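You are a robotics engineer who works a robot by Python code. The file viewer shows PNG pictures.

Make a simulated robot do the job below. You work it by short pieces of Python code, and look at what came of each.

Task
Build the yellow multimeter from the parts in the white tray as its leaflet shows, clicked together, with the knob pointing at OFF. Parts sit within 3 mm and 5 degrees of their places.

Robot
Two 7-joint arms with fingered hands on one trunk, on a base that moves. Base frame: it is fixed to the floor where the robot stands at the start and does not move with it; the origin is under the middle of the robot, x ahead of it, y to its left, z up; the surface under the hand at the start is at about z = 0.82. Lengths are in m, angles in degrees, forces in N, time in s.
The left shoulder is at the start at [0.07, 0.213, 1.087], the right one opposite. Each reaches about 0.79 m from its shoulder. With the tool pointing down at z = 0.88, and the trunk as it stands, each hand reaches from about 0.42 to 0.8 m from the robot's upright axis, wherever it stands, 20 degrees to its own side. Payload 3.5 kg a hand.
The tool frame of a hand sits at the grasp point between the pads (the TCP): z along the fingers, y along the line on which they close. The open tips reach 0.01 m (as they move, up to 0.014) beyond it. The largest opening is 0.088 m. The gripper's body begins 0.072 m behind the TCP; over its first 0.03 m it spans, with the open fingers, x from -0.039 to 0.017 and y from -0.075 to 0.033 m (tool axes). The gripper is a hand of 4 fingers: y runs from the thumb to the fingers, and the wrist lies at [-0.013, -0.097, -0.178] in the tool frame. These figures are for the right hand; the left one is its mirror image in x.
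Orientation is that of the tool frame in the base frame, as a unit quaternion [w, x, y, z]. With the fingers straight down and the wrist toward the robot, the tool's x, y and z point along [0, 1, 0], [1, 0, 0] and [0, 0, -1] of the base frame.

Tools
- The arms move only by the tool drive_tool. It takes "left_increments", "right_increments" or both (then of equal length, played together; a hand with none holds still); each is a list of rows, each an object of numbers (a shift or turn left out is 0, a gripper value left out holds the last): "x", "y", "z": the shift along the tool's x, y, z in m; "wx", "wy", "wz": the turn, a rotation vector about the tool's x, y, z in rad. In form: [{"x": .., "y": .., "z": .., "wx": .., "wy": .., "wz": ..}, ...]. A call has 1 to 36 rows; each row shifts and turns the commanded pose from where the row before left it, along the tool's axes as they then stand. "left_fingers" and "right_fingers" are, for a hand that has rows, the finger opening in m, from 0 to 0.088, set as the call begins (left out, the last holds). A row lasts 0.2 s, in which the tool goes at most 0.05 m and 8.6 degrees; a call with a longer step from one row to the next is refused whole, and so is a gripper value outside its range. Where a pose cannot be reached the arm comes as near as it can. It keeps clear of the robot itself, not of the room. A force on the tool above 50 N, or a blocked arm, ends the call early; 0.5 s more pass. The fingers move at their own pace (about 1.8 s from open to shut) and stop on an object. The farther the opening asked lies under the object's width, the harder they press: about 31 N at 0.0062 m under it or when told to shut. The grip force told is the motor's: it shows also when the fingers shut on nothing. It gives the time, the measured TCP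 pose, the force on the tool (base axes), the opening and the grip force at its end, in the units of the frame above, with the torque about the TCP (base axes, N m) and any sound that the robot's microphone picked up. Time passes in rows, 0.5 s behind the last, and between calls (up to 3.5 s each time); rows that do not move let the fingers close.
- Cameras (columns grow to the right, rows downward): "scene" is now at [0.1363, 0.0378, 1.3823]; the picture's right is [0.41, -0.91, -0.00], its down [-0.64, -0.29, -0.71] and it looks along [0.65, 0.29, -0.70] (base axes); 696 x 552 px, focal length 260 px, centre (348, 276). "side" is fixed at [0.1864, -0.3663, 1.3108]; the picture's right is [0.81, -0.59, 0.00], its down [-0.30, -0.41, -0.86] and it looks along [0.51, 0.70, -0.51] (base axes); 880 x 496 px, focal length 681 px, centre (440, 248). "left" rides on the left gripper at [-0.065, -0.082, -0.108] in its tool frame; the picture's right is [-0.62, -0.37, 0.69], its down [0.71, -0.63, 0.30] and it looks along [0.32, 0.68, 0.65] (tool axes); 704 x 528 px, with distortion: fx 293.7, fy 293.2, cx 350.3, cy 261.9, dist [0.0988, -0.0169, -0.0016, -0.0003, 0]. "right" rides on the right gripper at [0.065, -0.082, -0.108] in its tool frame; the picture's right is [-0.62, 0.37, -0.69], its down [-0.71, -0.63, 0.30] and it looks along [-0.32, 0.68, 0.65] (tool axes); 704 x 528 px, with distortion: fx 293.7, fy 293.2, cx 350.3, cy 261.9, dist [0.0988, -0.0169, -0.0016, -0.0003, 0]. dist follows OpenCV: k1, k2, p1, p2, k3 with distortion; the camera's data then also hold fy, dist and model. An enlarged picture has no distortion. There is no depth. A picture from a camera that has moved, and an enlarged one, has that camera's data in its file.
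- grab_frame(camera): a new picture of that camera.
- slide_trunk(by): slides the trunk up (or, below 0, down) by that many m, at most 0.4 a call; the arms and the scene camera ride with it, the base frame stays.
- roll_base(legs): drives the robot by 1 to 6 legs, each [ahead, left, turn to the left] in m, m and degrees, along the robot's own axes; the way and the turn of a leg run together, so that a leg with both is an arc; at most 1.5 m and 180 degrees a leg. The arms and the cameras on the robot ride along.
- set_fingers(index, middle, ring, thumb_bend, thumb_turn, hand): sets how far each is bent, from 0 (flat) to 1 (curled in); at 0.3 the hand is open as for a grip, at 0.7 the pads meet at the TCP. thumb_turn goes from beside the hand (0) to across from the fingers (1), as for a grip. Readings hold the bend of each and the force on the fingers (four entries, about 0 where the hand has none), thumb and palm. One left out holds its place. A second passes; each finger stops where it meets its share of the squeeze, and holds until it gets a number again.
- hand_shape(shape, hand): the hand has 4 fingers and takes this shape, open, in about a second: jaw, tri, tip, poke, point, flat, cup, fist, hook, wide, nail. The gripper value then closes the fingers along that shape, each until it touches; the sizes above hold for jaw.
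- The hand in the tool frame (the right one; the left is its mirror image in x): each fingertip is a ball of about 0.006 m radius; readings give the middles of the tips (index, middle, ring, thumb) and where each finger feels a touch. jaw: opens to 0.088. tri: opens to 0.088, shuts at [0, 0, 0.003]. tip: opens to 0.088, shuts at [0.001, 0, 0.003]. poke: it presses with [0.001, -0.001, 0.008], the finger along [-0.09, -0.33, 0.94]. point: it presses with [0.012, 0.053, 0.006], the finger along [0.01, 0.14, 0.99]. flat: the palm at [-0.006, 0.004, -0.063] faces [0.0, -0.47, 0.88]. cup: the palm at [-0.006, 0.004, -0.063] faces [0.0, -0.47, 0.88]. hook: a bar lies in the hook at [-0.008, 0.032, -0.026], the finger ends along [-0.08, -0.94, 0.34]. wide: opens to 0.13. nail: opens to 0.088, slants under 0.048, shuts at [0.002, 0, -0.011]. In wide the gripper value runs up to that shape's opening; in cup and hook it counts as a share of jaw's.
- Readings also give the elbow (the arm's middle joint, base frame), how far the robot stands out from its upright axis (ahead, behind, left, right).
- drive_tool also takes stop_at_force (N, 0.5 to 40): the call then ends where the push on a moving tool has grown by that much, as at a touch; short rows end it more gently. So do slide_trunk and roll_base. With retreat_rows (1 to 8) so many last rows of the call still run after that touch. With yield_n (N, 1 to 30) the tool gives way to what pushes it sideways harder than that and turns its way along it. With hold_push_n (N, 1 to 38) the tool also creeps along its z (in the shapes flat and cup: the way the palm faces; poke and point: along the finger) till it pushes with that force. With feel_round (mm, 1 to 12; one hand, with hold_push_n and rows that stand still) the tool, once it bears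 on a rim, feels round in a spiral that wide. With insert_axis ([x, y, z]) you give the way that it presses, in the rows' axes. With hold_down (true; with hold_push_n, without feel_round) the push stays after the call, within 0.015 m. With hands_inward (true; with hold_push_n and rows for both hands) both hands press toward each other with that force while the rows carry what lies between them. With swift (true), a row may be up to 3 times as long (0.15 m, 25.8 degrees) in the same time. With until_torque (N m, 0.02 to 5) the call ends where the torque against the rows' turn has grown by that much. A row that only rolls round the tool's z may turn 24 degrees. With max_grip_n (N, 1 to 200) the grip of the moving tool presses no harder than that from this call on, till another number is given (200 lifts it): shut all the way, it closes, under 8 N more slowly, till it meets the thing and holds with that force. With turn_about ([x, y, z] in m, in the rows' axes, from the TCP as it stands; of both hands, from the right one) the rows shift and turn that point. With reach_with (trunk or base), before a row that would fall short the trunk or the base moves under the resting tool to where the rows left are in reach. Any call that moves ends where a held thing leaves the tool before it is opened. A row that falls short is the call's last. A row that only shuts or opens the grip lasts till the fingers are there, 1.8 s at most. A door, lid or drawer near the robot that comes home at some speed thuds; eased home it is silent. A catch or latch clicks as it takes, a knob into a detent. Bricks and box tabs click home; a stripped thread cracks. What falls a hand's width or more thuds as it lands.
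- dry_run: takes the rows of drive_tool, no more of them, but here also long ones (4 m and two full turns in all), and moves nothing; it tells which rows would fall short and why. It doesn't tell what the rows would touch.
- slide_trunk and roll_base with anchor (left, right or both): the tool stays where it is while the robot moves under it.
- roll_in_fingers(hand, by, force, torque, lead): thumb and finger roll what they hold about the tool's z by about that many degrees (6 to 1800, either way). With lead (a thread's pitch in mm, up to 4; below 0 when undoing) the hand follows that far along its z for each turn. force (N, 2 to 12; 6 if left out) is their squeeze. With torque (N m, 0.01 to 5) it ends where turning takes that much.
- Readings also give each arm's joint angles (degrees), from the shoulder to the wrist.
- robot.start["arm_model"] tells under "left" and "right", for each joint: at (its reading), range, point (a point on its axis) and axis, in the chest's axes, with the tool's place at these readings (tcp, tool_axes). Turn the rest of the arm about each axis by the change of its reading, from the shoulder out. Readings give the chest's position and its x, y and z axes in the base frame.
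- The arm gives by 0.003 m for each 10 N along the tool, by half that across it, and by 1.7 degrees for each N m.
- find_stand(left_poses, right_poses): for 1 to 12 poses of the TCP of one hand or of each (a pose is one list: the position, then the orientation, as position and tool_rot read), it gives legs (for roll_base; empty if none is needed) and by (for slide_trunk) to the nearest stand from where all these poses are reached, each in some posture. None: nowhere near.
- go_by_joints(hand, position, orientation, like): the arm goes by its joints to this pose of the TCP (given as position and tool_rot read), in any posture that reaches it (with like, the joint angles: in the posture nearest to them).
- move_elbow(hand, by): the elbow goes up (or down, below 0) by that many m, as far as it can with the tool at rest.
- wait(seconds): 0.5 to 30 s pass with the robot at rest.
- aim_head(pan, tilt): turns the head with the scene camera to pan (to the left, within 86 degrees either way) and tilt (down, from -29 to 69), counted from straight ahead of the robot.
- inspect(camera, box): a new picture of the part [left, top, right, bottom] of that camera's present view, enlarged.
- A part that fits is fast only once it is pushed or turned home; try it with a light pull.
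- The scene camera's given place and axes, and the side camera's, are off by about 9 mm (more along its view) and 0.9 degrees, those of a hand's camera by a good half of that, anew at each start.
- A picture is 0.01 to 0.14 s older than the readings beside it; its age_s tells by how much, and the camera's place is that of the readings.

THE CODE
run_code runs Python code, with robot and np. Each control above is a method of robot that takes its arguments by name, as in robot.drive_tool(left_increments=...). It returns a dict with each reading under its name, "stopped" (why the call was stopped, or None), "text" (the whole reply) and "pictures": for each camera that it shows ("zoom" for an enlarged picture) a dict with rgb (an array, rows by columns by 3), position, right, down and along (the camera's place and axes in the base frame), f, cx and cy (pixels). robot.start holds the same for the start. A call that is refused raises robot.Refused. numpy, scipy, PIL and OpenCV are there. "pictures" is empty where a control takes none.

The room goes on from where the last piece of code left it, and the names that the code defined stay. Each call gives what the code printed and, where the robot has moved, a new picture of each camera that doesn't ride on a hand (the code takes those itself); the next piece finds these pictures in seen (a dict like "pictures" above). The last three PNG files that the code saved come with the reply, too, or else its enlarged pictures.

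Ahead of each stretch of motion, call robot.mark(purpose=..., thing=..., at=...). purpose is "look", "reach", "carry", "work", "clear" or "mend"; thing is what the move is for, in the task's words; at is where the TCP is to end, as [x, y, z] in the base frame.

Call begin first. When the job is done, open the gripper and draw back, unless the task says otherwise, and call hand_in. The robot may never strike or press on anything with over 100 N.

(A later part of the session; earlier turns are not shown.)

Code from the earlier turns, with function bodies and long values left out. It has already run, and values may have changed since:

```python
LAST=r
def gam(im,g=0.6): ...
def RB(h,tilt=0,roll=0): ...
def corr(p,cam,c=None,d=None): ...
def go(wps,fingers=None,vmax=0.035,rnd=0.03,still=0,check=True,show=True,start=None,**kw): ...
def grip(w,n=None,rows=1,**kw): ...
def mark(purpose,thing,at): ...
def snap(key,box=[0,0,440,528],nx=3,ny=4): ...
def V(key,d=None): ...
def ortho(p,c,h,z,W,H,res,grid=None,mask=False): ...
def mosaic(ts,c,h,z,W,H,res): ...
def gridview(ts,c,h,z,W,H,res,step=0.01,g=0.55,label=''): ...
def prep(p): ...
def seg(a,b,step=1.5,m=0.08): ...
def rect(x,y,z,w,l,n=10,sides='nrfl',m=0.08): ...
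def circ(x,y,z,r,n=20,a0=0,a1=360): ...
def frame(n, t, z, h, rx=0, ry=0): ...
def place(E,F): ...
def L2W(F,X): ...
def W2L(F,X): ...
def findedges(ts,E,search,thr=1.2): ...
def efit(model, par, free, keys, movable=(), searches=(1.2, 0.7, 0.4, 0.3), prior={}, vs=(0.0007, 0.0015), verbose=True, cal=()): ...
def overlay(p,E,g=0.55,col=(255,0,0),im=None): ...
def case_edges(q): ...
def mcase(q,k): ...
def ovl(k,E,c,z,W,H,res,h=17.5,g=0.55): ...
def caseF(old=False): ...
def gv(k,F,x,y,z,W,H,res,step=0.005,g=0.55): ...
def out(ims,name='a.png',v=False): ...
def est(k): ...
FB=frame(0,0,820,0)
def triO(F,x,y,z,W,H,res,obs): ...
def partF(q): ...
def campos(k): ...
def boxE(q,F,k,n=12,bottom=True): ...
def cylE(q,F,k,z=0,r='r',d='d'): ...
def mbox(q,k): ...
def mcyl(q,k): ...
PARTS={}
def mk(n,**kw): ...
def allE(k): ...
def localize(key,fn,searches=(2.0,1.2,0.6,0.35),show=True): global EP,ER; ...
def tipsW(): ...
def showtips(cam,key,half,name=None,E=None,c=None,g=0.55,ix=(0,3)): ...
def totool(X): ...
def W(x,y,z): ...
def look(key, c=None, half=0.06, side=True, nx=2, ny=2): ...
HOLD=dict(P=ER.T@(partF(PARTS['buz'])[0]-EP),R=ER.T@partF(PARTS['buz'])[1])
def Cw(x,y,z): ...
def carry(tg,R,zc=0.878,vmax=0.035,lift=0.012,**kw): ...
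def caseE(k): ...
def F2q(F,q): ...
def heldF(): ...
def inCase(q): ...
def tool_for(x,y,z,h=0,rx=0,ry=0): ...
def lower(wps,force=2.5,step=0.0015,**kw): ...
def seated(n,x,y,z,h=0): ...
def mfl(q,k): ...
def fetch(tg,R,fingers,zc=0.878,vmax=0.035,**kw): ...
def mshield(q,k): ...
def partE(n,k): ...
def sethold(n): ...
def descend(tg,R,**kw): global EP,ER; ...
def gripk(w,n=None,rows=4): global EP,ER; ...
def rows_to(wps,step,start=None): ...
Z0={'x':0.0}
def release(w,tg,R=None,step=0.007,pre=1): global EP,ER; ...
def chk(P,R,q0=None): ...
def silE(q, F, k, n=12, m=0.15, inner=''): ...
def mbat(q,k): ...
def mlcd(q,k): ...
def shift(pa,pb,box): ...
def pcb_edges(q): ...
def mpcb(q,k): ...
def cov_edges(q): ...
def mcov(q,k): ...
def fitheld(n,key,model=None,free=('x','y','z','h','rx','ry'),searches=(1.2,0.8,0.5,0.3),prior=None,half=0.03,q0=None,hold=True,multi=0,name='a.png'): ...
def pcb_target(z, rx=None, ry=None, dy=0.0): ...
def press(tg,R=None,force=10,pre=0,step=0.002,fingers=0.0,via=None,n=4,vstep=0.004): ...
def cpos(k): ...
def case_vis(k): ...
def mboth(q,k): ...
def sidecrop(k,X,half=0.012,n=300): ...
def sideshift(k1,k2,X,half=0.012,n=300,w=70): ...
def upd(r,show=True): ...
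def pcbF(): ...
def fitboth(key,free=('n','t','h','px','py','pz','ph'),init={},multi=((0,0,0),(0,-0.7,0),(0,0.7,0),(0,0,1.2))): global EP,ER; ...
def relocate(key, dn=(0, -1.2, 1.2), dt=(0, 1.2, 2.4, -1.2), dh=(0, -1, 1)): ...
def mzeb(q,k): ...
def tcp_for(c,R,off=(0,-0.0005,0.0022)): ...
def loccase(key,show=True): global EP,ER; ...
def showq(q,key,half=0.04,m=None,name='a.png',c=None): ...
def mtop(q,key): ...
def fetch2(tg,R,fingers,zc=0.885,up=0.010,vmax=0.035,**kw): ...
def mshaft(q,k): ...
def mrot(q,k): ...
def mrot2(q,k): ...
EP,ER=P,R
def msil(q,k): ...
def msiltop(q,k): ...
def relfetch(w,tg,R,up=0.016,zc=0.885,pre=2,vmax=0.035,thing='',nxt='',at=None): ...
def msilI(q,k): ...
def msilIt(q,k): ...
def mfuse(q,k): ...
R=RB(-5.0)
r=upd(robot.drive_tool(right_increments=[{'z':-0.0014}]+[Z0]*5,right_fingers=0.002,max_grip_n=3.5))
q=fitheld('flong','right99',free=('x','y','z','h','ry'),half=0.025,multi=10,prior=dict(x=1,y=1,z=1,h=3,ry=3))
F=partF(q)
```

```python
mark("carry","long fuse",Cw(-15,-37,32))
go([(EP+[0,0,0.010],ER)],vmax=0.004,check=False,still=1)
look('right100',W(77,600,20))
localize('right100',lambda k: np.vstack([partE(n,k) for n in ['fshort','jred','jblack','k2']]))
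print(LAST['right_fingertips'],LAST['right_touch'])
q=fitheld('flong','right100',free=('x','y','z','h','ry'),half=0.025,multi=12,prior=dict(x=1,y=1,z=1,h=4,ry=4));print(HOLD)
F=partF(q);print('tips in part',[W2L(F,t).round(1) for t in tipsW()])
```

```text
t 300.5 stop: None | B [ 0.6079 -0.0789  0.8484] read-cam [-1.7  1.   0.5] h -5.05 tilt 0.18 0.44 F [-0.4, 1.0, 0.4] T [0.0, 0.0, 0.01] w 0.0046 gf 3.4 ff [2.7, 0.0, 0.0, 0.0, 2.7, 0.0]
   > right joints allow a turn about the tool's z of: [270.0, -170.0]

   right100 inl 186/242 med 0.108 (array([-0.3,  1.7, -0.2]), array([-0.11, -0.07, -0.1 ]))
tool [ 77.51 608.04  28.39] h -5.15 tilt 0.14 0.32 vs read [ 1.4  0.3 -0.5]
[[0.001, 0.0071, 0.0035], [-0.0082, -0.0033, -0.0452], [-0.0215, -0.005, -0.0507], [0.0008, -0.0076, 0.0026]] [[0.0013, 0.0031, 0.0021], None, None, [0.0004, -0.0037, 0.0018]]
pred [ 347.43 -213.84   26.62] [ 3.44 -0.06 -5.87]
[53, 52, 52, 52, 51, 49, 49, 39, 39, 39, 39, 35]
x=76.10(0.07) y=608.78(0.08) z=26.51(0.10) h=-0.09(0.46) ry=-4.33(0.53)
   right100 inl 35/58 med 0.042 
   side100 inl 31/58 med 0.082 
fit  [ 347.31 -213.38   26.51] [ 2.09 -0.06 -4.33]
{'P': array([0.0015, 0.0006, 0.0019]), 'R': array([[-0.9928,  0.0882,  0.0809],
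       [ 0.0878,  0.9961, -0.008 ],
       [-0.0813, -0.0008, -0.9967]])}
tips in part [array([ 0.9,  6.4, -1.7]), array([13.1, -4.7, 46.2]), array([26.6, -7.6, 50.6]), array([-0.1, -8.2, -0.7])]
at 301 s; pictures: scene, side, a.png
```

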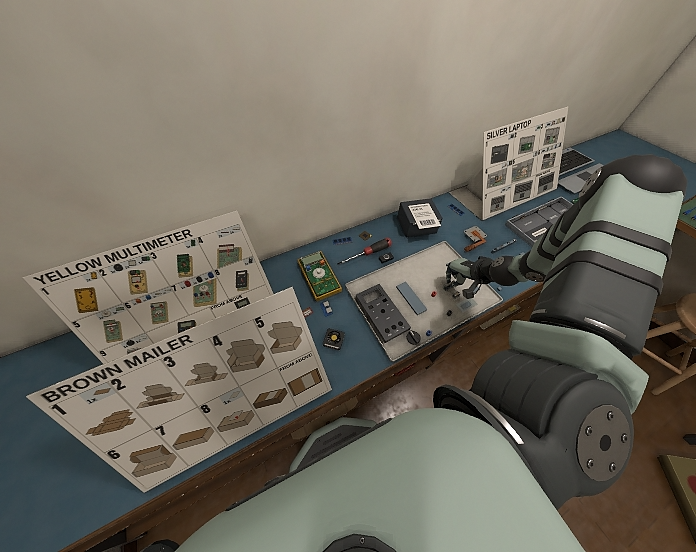

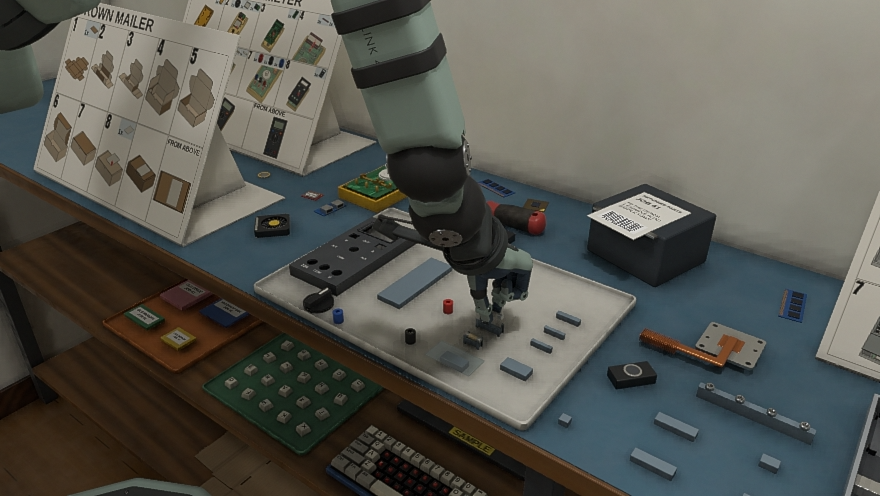

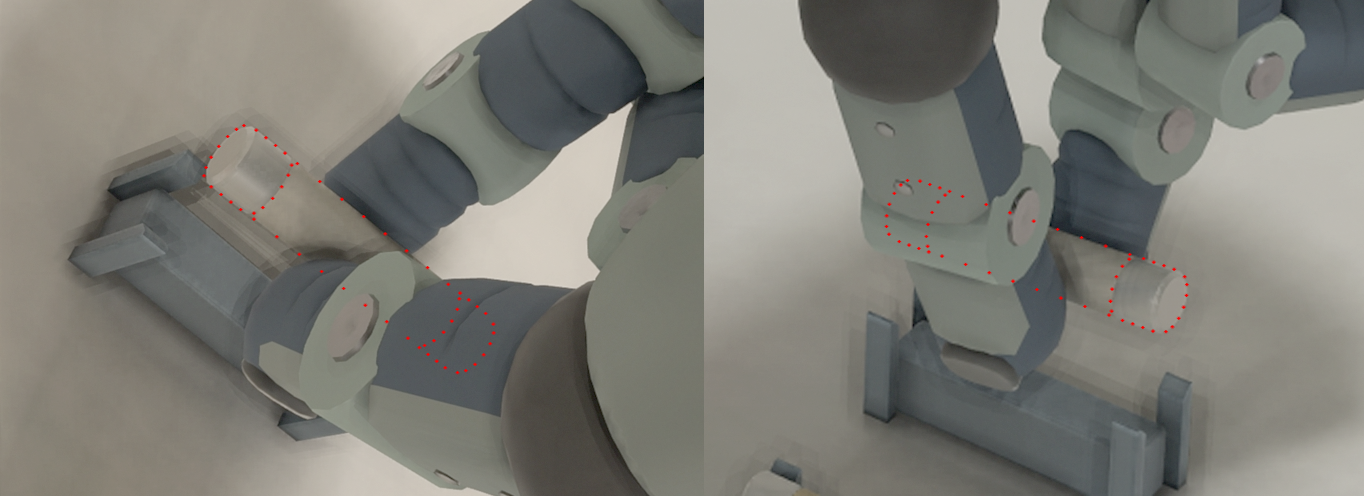

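```python
Fp=pcbF()
def pc(x,y): p=W2L(caseF(),L2W(Fp,[x,y,0]));return p[0],p[1]
x,y=pc(-15,-37);print(x,y)
tg,R=tool_for(x,y+0.5,42.5,0.33)
mark("carry","long fuse",tool_for(x,y,31,0.33)[0])
carry(tg,R,zc=0.884,lift=0.006)
look('right101',Cw(-15,-37,30))
loccase('right101')
q=fitheld('flong','right101',free=('x','y','z','h','ry'),half=0.03,multi=12,prior=dict(x=1,y=1,z=1,h=3,ry=3));print(HOLD['P'])
```

```text
-14.766647680954307 -37.005779624531684
t 304.4 stop: None | B [0.7978 0.2769 0.8632] read-cam [-2.3  1.2  1.2] h -6.63 tilt 0.20 4.42 F [0.0, 0.6, 0.9] T [-0.02, -0.03, 0.04] w 0.0045 gf 3.3 ff [2.7, 0.0, 0.0, 0.1, 2.7, 0.0]
   > right joints allow a turn about the tool's z of: [90.0, -130.0]
score 218 tool in case [-15.03 -38.89  44.69] vs read [0.7 1.  0.3]
pred [-16.58 -38.17  42.92] [ 0.65  0.11 -0.14]
[51, 51, 50, 50, 50, 49, 49, 49, 49, 49, 47, 46]
x=-280.40(0.07) y=798.35(0.08) z=42.52(0.09) h=-1.80(0.42) ry=-0.76(0.45)
   right101 inl 35/58 med 0.061 
   side101 inl 33/58 med 0.103 
fit  [-16.14 -37.51  42.52] [ 0.38  0.11 -0.76]
[0.001  0.0013 0.0023]
at 304 s; pictures: scene, side, a.png
```

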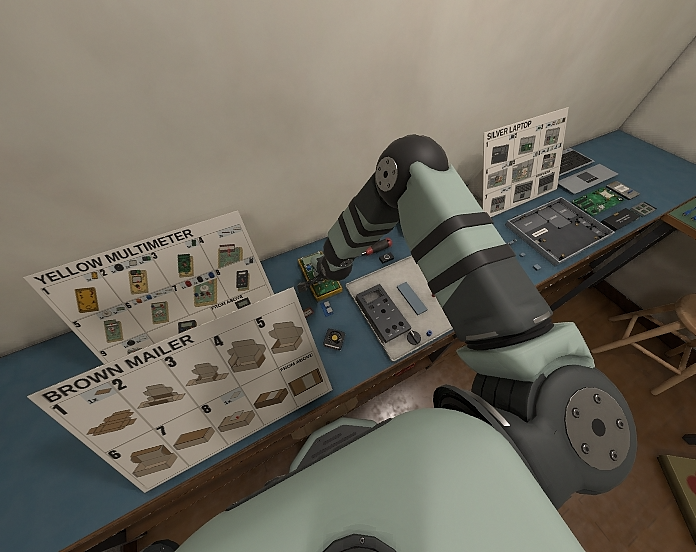

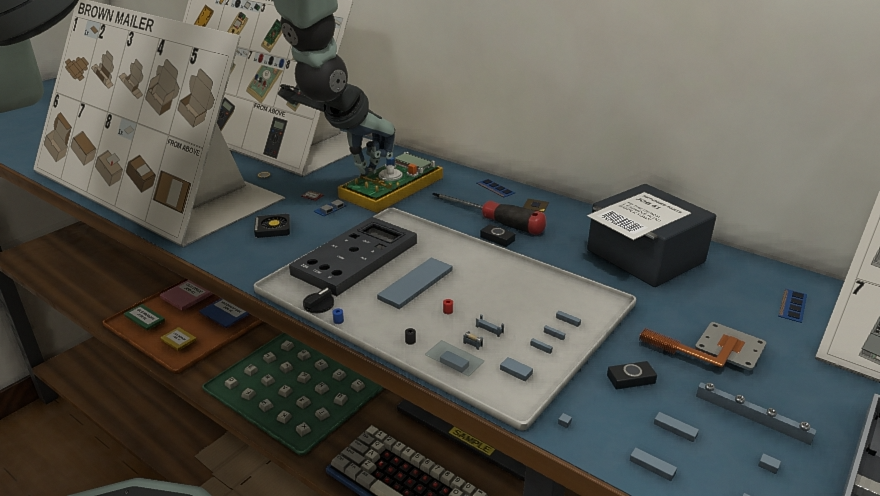

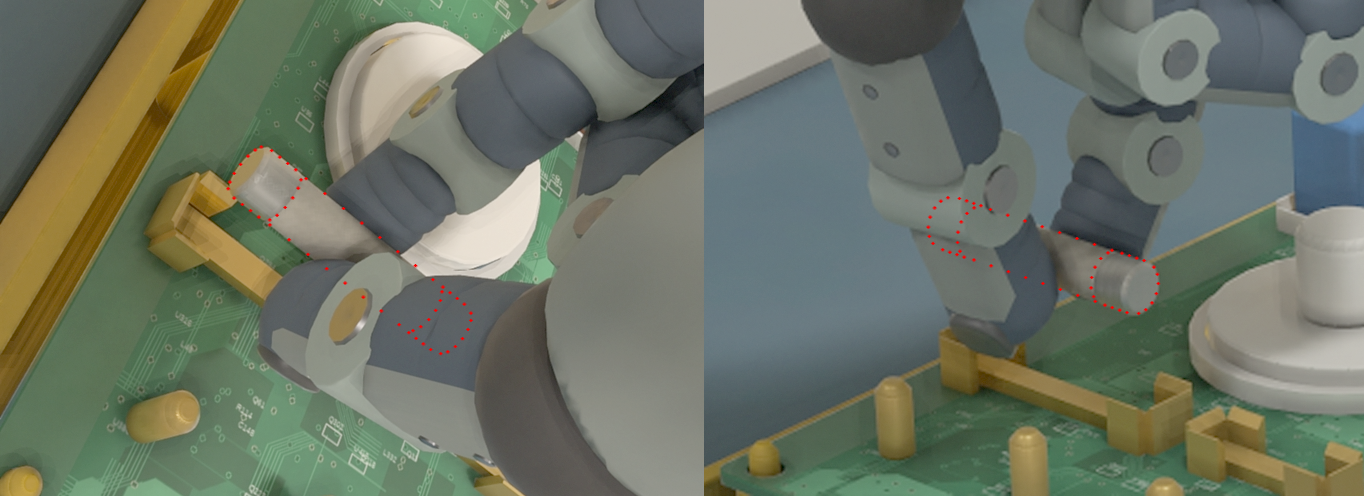

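```python
a=tool_for(-14.9,-36.85,38.5,0.33);b=tool_for(-14.9,-36.85,28.5,0.33)
r=lower([a,b],force=2.0,step=0.002)
look('right102',Cw(-15,-37,30))
loccase('right102')
q=fitheld('flong','right102',free=('x','y','z','h','ry'),half=0.03,multi=12,hold=False,prior=dict(x=1,y=1,z=1,h=3,ry=3));print([W2L(caseF(),t).round(1) for t in tipsW()])
```

```text
t 306.9 stop: stopped in row 10 (right hand): the force on the tool changed by as much as was asked; the commanded pose now lies on the row's line, as far along as the tool got | B [0.7981 0.2752 0.852 ] read-cam [-1.6 -0.3  0.2] h -6.86 tilt 0.74 5.28 F [-1.2, 0.5, 0.5] T [0.0, 0.0, 0.01] w 0.0047 gf 3.3 ff [2.9, 0.0, 0.0, 0.0, 2.5, 0.0]
   > right joints allow a turn about the tool's z of: [90.0, -130.0]
   > stopped in row 10 (right hand): the force on the tool changed by as much as was asked; the commanded pose now lies on the row's line, as far along as the tool got
score 210 tool in case [-13.22 -38.59  33.53] vs read [0.  2.3 1.3]
pred [-14.36 -37.22  31.37] [ 0.05 -0.3   0.15]
[61, 60, 60, 60, 60, 60, 60, 60, 60, 40, 37, 26]
x=-278.85(0.07) y=799.10(0.07) z=32.19(0.08) h=-1.66(0.42) ry=-0.12(0.43)
   right102 inl 35/58 med 0.044 
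   side102 inl 42/58 med 0.055 
fit  [-14.62 -36.7   32.19] [ 0.52 -0.3  -0.12]
[array([-14. , -31.5,  30. ]), array([ -1.1, -42.3,  77.8]), array([ 12.5, -45. ,  82.1]), array([-15. , -44.6,  31.7])]
at 307 s; pictures: scene, side, a.png
```

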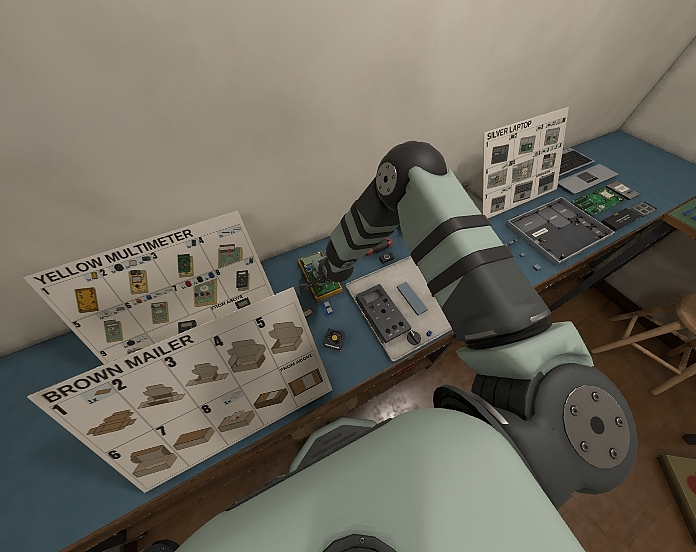

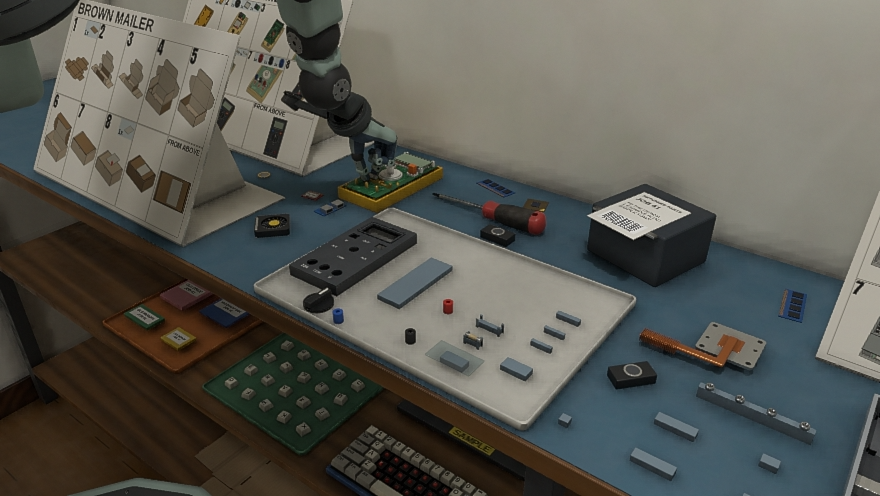

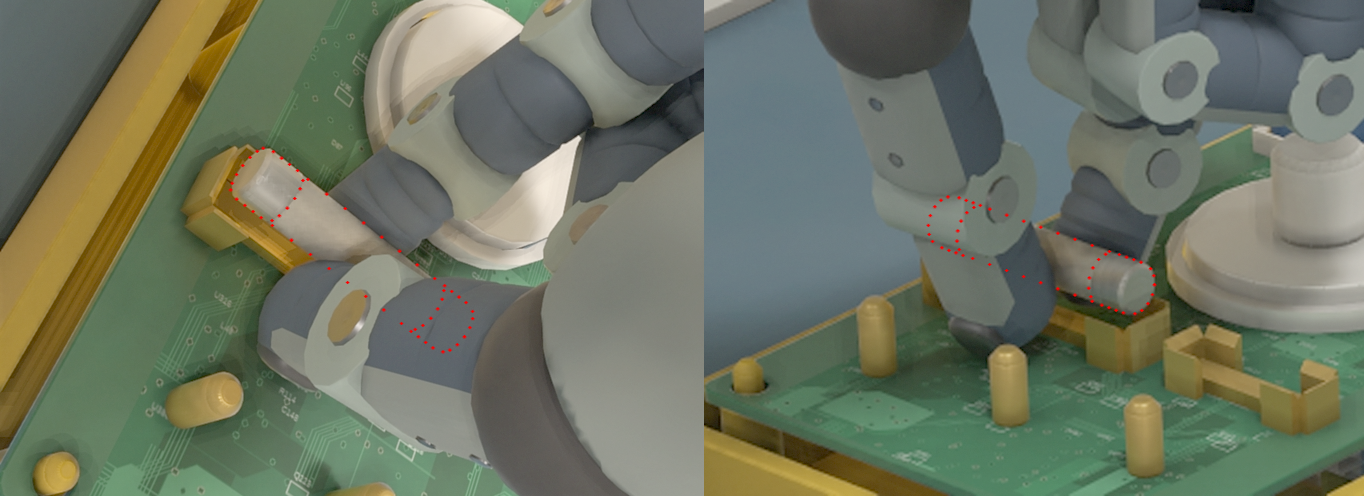

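```python
mark("clear","long fuse",EP+[0,0,0.011])
release(0.010,EP+[0,0,0.011],pre=3,step=0.006)
look('right103',Cw(-15,-37,30))
loccase('right103')
def mfuset(q,k):
    E=mfuse(q,k);F=partF(q);z=(E[:,:3]-F[0])@F[1][:,2];return E[z>0.0002]
q=fitheld('flong','right103',model=mfuset,free=('x','y','z','h','ry'),half=0.03,multi=12,hold=False,q0=seated('flong',-14.77,-37,28.8,0.33),prior=dict(x=0.7,y=0.7,z=1.2,h=1,ry=3))
```

```text
t 309.2 stop: None | B [0.7978 0.2747 0.8641] read-cam [-0.7 -0.6 -0.8] h -6.94 tilt 0.61 5.35 F [0.0, 0.2, 0.3] T [0.01, 0.02, 0.01] w 0.011 gf 0.0 ff [0.0, 0.0, 0.0, 0.1, 0.0, 0.0]
   > right joints allow a turn about the tool's z of: [90.0, -130.0]
score 224 tool in case [-12.48 -38.14  43.94] vs read [-0.   2.5  0.6]
pred [-14.77 -37.    28.8 ] [0.33 0.   0.  ]
Traceback (most recent call last):
  File "code168", line 7, in <module>
    q=fitheld('flong','right103',model=mfuset,free=('x','y','z','h','ry'),half=0.03,multi=12,hold=False,q0=seated('flong',-14.77,-37,28.8,0.33),prior=dict(x=0.7,y=0.7,z=1.2,h=1,ry=3))
  File "code72", line 18, in fitheld
    qq=efit(m,qq,free,[key,sk],searches=(2,1.2,0.6),prior={f:3*s for f,s in prior.items()},verbose=False);C.append((score(qq),qq))
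  File "code30", line 64, in efit
    s=least_squares(f,x0,max_nfev=15,diff_step=None,x_scale=1.0)
  File "code30", line 56, in f
    Xc=(E[ok,:3]-p['position'])@np.stack([p['right'],p['down'],p['along']],1)
        ~^^^^^^^
IndexError: boolean index did not match indexed array along axis 0; size of axis is 33 but size of corresponding boolean axis is 31
at 309 s; pictures: scene, side, 1723_zoom.png, 1724_zoom.png, 1725_zoom.png
```

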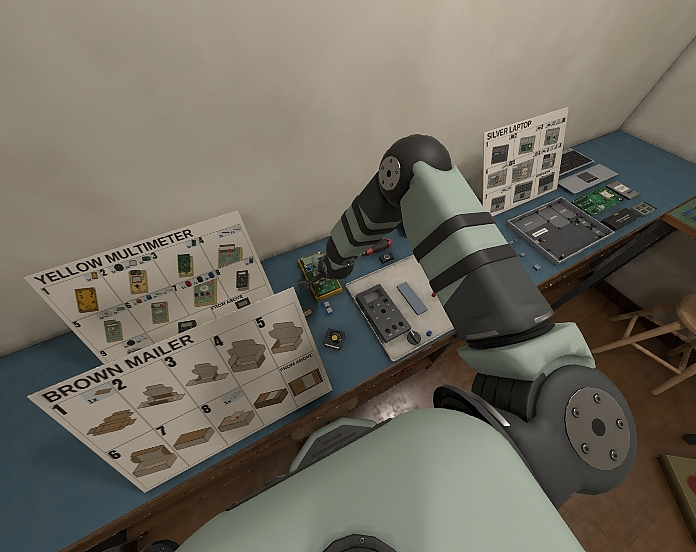

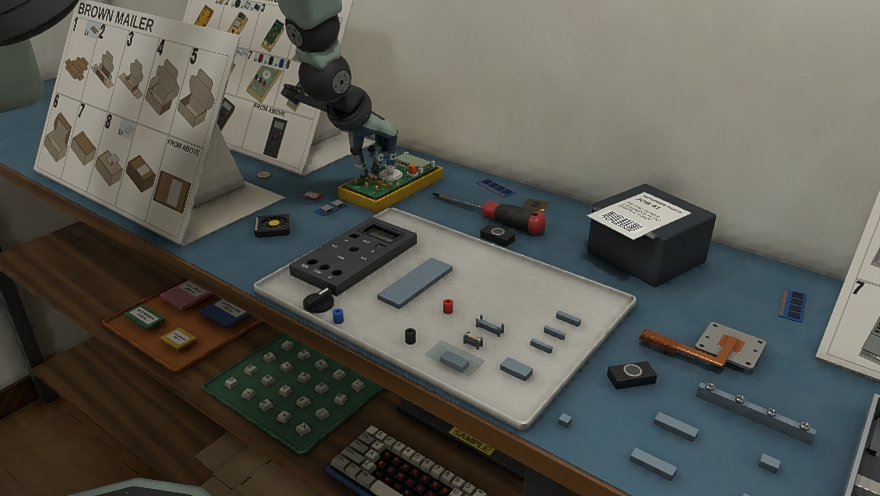

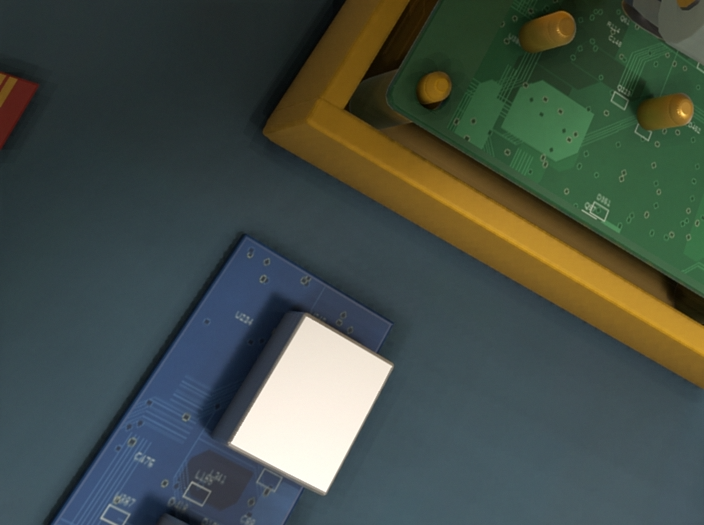

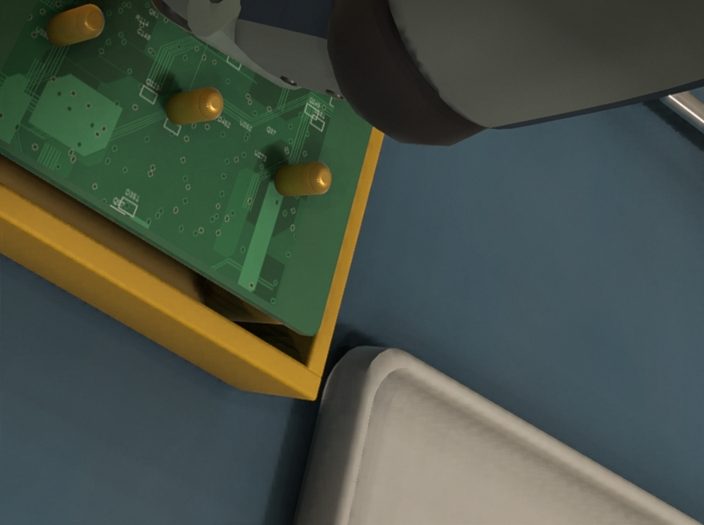

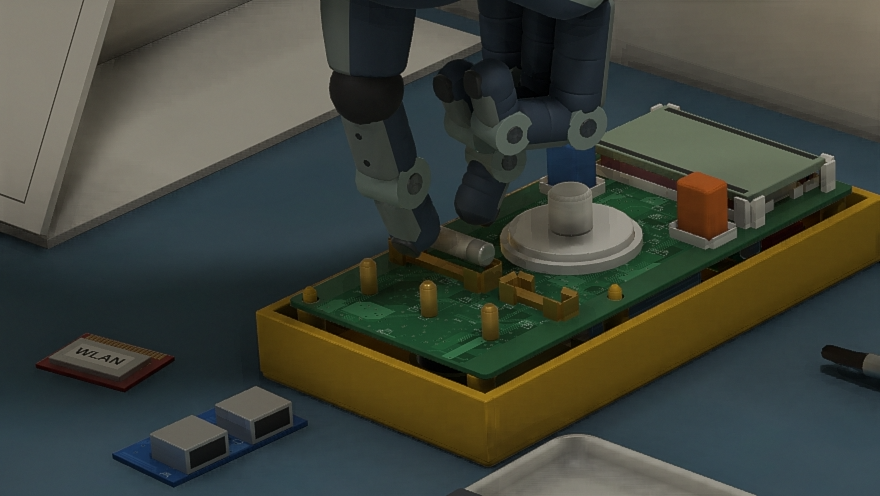

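```python
q=fitheld('flong','right103',free=('x','y','z','h','ry'),half=0.02,multi=12,hold=False,q0=seated('flong',-14.77,-37,31.8,0.33),prior=dict(x=1,y=1,z=1.2,h=2,ry=3))
b=showtips('side','side103',0.012,None,c=Cw(-4,-37,29));a=showtips('right','right103',0.012,None,c=Cw(-27,-37,29))
out([gam(a['rgb'],0.6)[16:512],gam(b['rgb'],0.6)[:,110:770]],'b.png')
```

```text
pred [-14.77 -37.    31.8 ] [0.33 0.   0.  ]
[55, 55, 54, 54, 54, 54, 54, 54, 54, 53, 43, 36]
x=-278.67(0.08) y=799.10(0.07) z=32.11(0.09) h=-2.60(0.39) ry=-1.52(0.48)
   right103 inl 38/58 med 0.066 
   side103 inl 36/58 med 0.085 
fit  [-14.44 -36.7   32.11] [-0.42  0.   -1.52]
at 309 s; pictures: a.png, b.png
```

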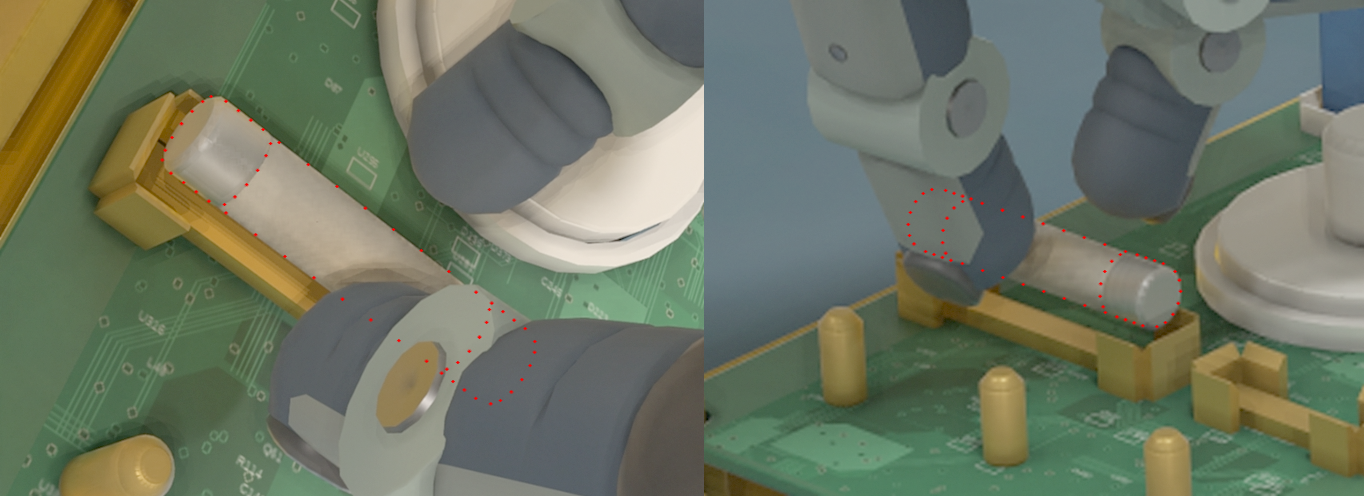

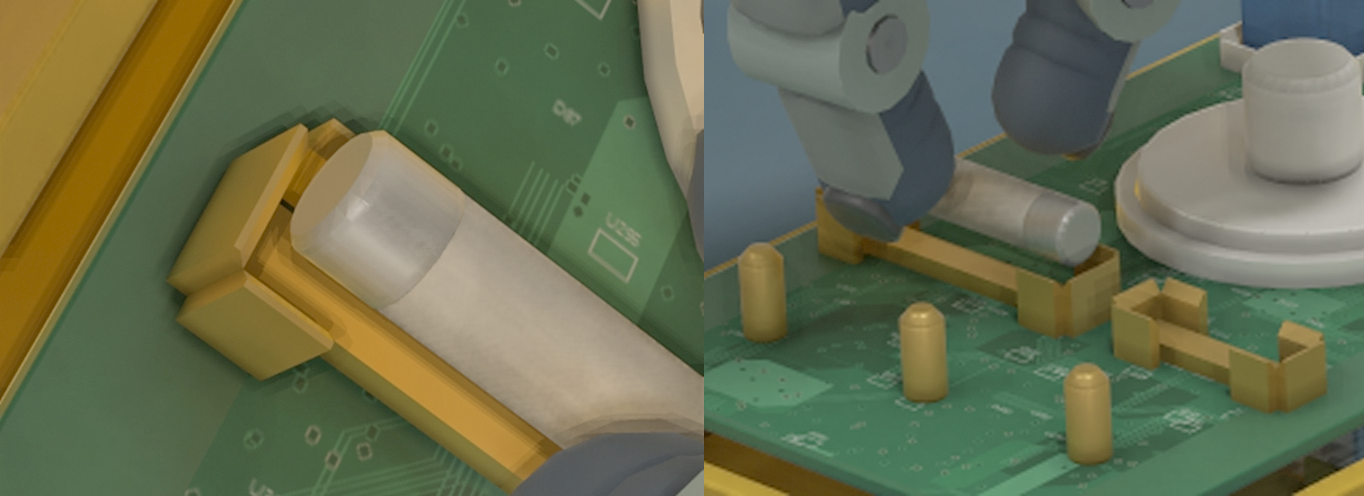

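```python
R=RB(-6.9,0.3,2)
mark("work","long fuse",Cw(-13.7,-37.2,37.5))
r=press(Cw(-13.7,-37.2,35.5),R,force=8,pre=1,step=0.0015,via=Cw(-13.7,-37.2,44.0),vstep=0.002)
look('right104',Cw(-15,-37,30))
loccase('right104')
q=fitheld('flong','right104',free=('x','y','z','h','ry'),half=0.025,multi=12,hold=False,q0=seated('flong',-14.77,-37,28.5,0.33),prior=dict(x=0.7,y=0.7,z=1.5,h=1,ry=3));print([W2L(caseF(),t).round(1) for t in tipsW()])
```

```text
t 312.6 stop: None | B [0.7995 0.277  0.8582] read-cam [-1.6  0.4  0.4] h -6.93 tilt -0.29 1.96 F [-0.8, -0.6, 4.0] T [0.0, 0.0, 0.0] w 0.0001 gf 4.2 ff [3.4, 0.0, 0.0, 0.0, 5.2, 0.0]
   > right joints allow a turn about the tool's z of: [80.0, -130.0]
   > heard: snap
score 201 tool in case [-14.96 -37.11  38.25] vs read [ 0.2  1.5 -0.4]
pred [-14.77 -37.    28.5 ] [0.33 0.   0.  ]
[49, 49, 49, 48, 48, 48, 45, 42, 38, 38, 34, 33]
x=-278.89(0.06) y=798.64(0.06) z=28.13(0.08) h=-4.62(0.29) ry=-2.34(0.37)
   right104 inl 42/58 med 0.087 
   side104 inl 30/58 med 0.127 
fit  [-14.65 -37.17  28.13] [-2.44  0.   -2.34]
[array([-16.9, -33.8,  35.8]), array([ -6.4, -41.4,  83.4]), array([  7. , -44. ,  88.9]), array([-15. , -40. ,  36.3])]
at 313 s; pictures: scene, side, a.png
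```

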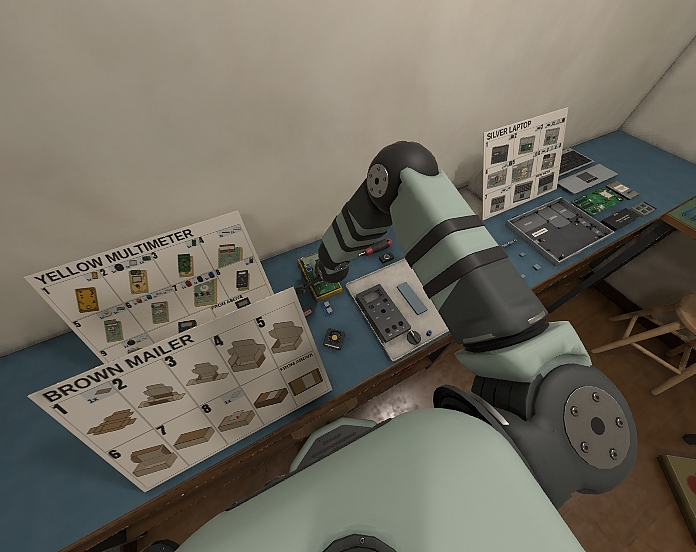

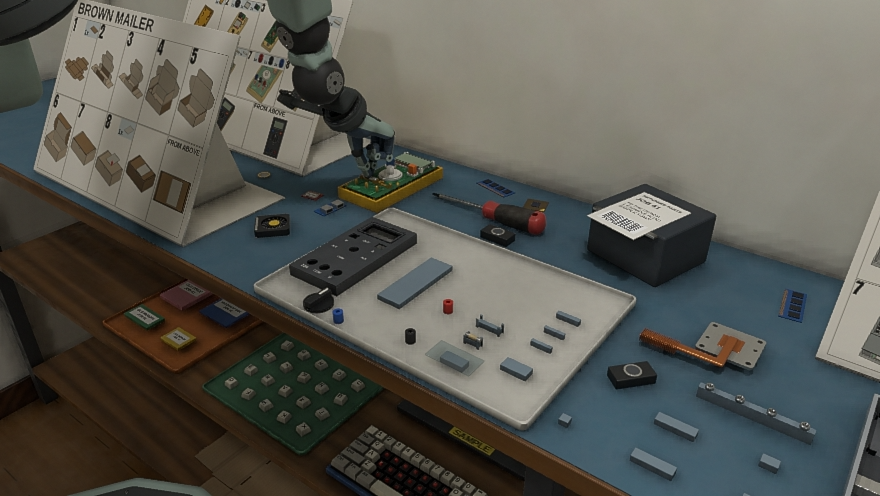

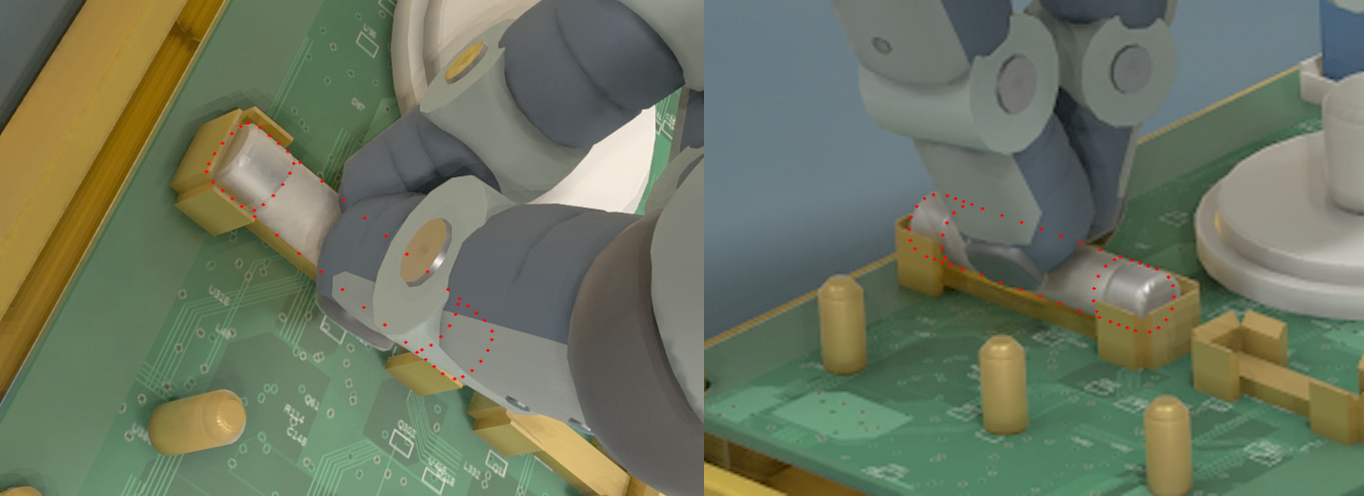

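```python
R=RB(-5.0)
mark("reach","short fuse",W(77.0,573.0,17.3))
EP=EP-[0,0,0.0015]
fetch2(W(77.0,572.8,32),R,0.011,up=0.012,zc=0.882)
look('right105',W(77,573,14))
localize('right105',lambda k: np.vstack([partE(n,k) for n in ['fshort','jred','jblack','k2']]))
print([W2L(FB,t).round(1) for t in tipsW()])
showq(PARTS['fshort'],'right105',0.03)
```

```text
t 316.8 stop: None | B [ 0.574  -0.0803  0.8524] read-cam [-1.2  1.3  0.7] h -5.39 tilt 0.25 0.09 F [0.0, -0.6, -0.4] T [-0.01, -0.03, 0.02] w 0.0134 gf 0.0 ff [0.0, 0.1, 0.1, 0.0, 0.0, 0.1]
   > right joints allow a turn about the tool's z of: [260.0, -190.0]

   right105 inl 162/242 med 0.087 (array([-0.4,  0.8, -0. ]), array([-0.03,  0.01,  0.08]))
tool [ 79.33 573.96  32.42] h -5.31 tilt 0.27 0.07 vs read [ 0.9 -0.4 -0.7]
[array([ 79.6, 585.2,  29.1]), array([ 86.3, 571. ,  73. ]), array([ 99.8, 566. ,  78.6]), array([ 77.6, 562.1,  30.7])]
at 317 s; pictures: scene, side, a.png
```

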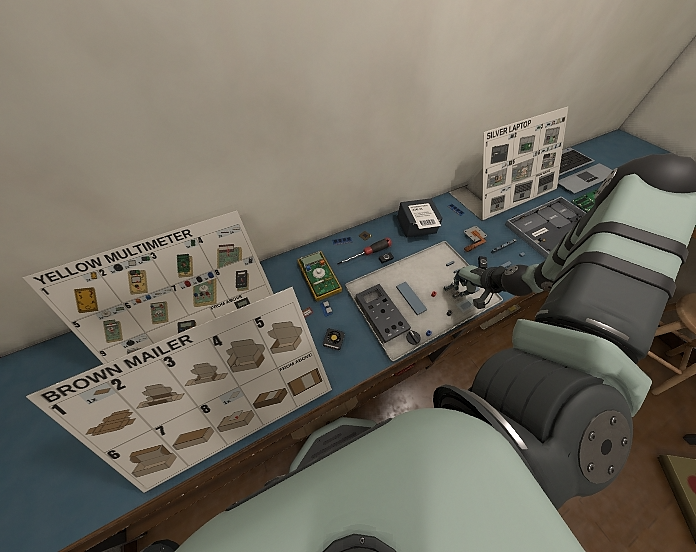

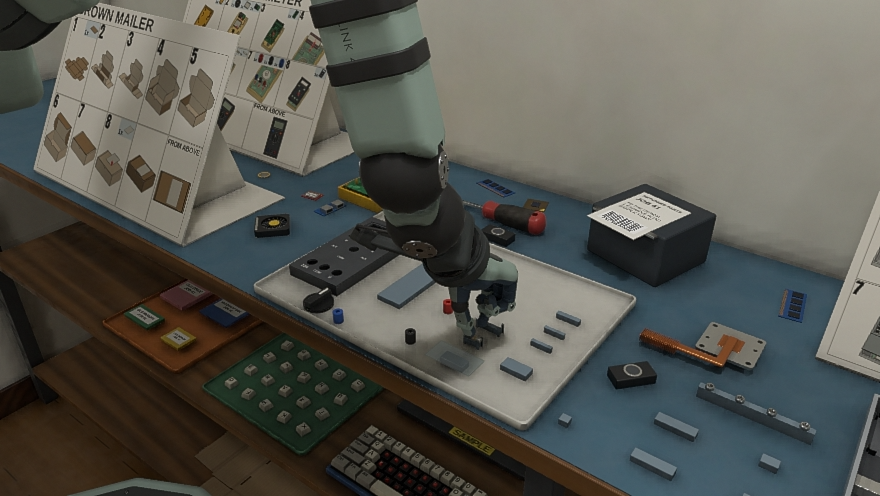

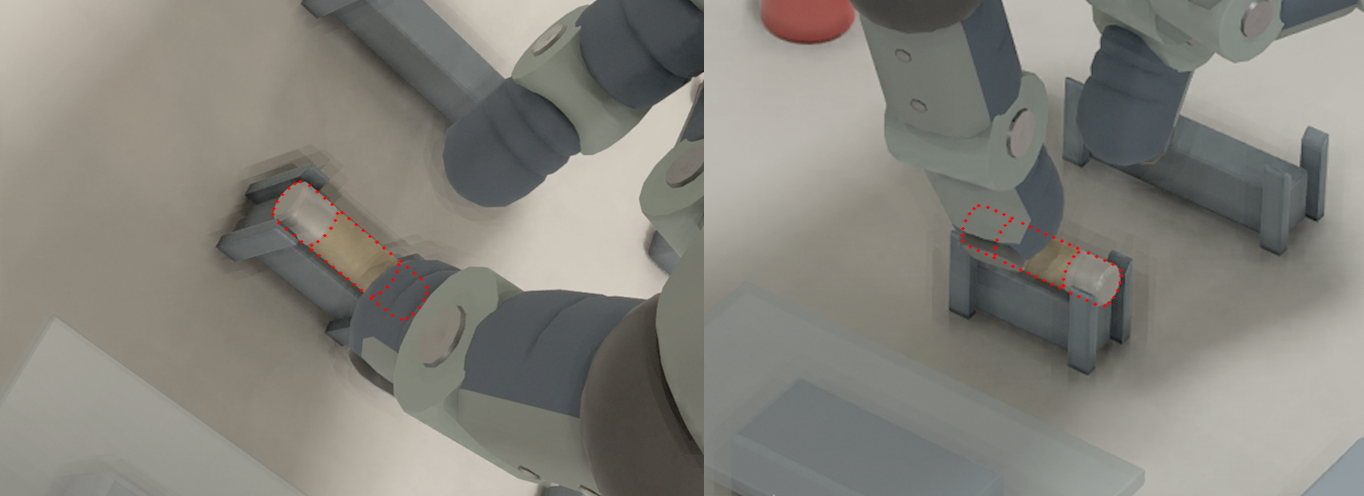

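```python
descend(W(77.7,573.1,17.9),RB(-5.0))
look('right106',W(77,573,14))
localize('right106',lambda k: np.vstack([partE(n,k) for n in ['fshort','jred','jblack','k2']]))
print([W2L(FB,t).round(1) for t in tipsW()])
showq(PARTS['fshort'],'right106',0.025)
```

```text
t 317.9 stop: None | B [ 0.5712 -0.077   0.8387] read-cam [ 0.4  0.1 -1.1] h -4.87 tilt -0.04 -0.01 F [-0.1, 0.6, 0.8] T [0.03, -0.02, 0.0] w 0.0134 gf 0.1 ff [0.1, 0.0, 0.0, 0.1, 0.0, 0.0]
   > right joints allow a turn about the tool's z of: [250.0, -190.0]

   right106 inl 157/242 med 0.080 (array([ 0.7,  0.3, -1.1]), array([-0.03, -0.03,  0.09]))
tool [ 76.9  572.06  17.63] h -4.78 tilt -0.07 -0.04 vs read [0.4 0.3 0. ]
[array([ 77. , 583.3,  14.3]), array([ 83.8, 568.9,  58.2]), array([ 97.4, 564.1,  63.8]), array([ 75.3, 560.2,  15.8])]
at 318 s; pictures: scene, side, a.png
```

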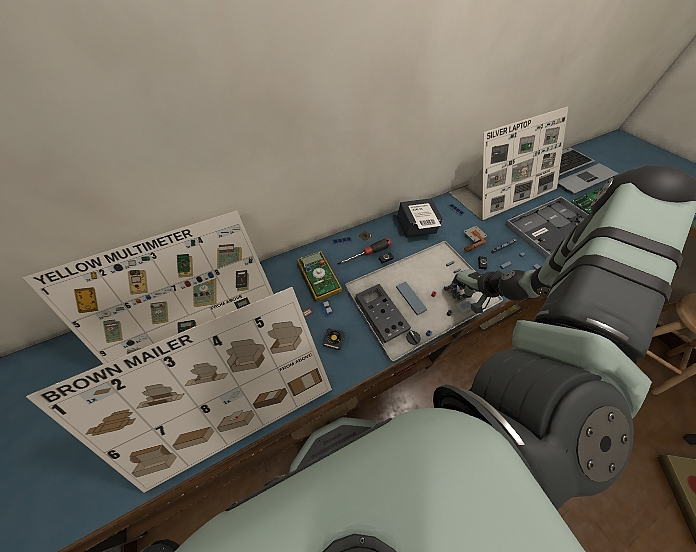

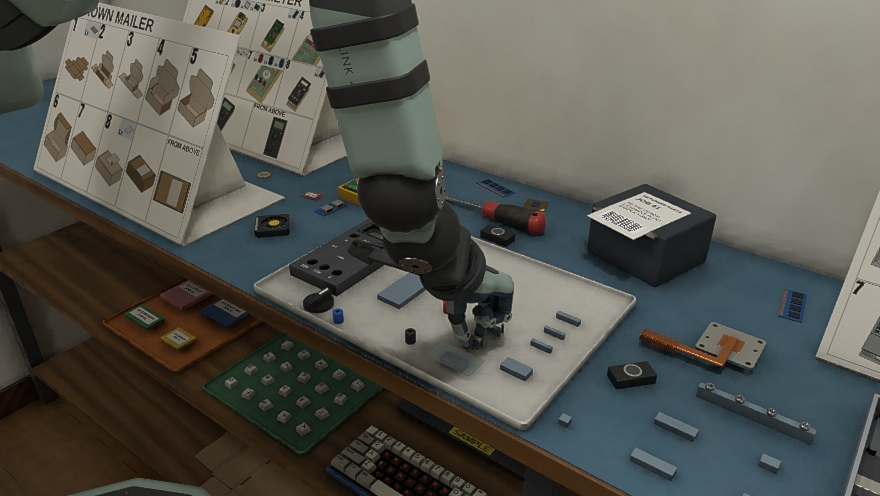

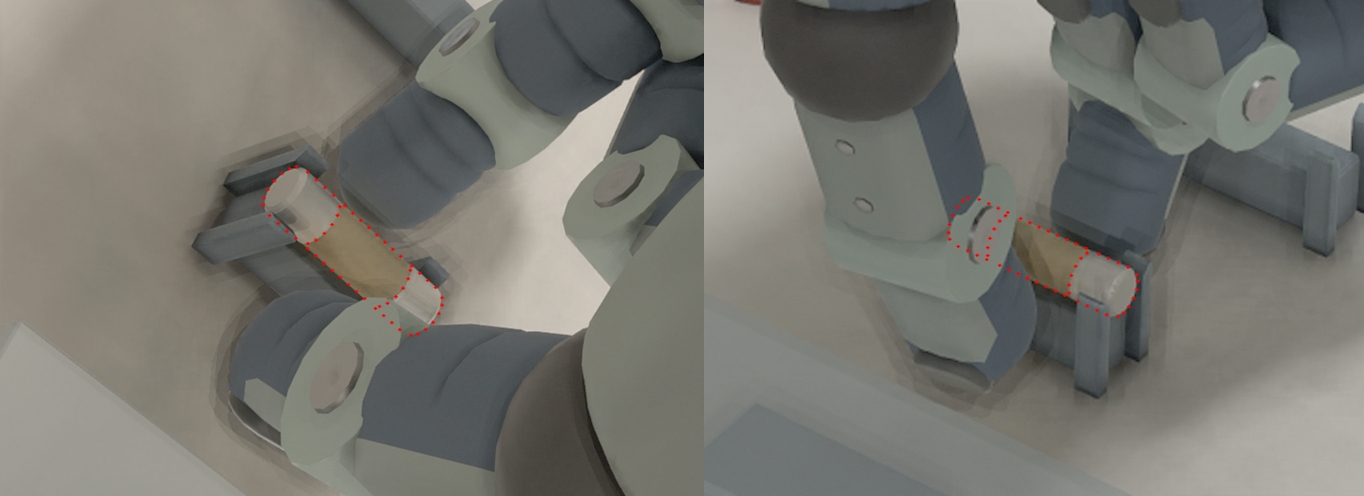

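```python
gripk(0.001,3.5,rows=5)
look('right107',W(77,573,14))
localize('right107',lambda k: np.vstack([partE(n,k) for n in ['jred','jblack','k2']]))
sethold('fshort')
q=fitheld('fshort','right107',free=('x','y','z','h','ry'),half=0.022,multi=12,prior=dict(x=1,y=1,z=1,h=3,ry=3));print(HOLD)
F=partF(q);print('tips in part',[W2L(F,t).round(1) for t in tipsW()])
```

```text
t 319.7 stop: None | B [ 0.5717 -0.0772  0.8392] read-cam [ 0.4  0.1 -1.1] h -4.86 tilt -0.10 -0.04 F [1.2, -0.1, -0.7] T [-0.01, -0.02, 0.02] w 0.003 gf 3.2 ff [3.2, 0.0, 0.0, 0.0, 2.4, 0.0]
   > right joints allow a turn about the tool's z of: [250.0, -190.0]
tips [[0.0018, 0.0063, 0.0032], [-0.0073, -0.0031, -0.0456], [-0.0212, -0.0045, -0.0504], [0.0, -0.0081, 0.0016]] {'right_touch': [[0.0006, 0.0022, 0.004], None, None, [0.0002, -0.0027, 0.0023]]}

   right107 inl 111/184 med 0.090 (array([ 0.9,  0.2, -1.2]), array([ 0.07, -0.02,  0.07]))
tool [ 77.07 572.74  17.94] h -4.79 tilt -0.13 0.02 vs read [ 0.6  0.3 -0.2]
hold [0.43 0.26 3.67]
pred [ 349.23 -249.08   14.27] [1.78 0.   0.  ]
[44, 42, 42, 42, 41, 41, 40, 39, 39, 33, 32, 30]
x=76.86(0.08) y=572.48(0.08) z=14.32(0.10) h=-5.26(0.83) ry=-6.07(0.92)
   right107 inl 29/58 med 0.096 
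   side107 inl 30/58 med 0.073 
fit  [ 349.45 -249.63   14.32] [-3.08  0.   -6.07]
{'P': array([ 0.0002, -0.0003,  0.0036]), 'R': array([[-0.9943, -0.0081,  0.1062],
       [-0.0078,  1.    ,  0.0031],
       [-0.1062,  0.0023, -0.9943]])}
tips in part [array([-1.6,  6.6,  0.6]), array([12.7, -2.9, 48.1]), array([27. , -4.2, 51.4]), array([ 0.5, -7.8,  2. ])]
at 320 s; pictures: scene, side, a.png
```

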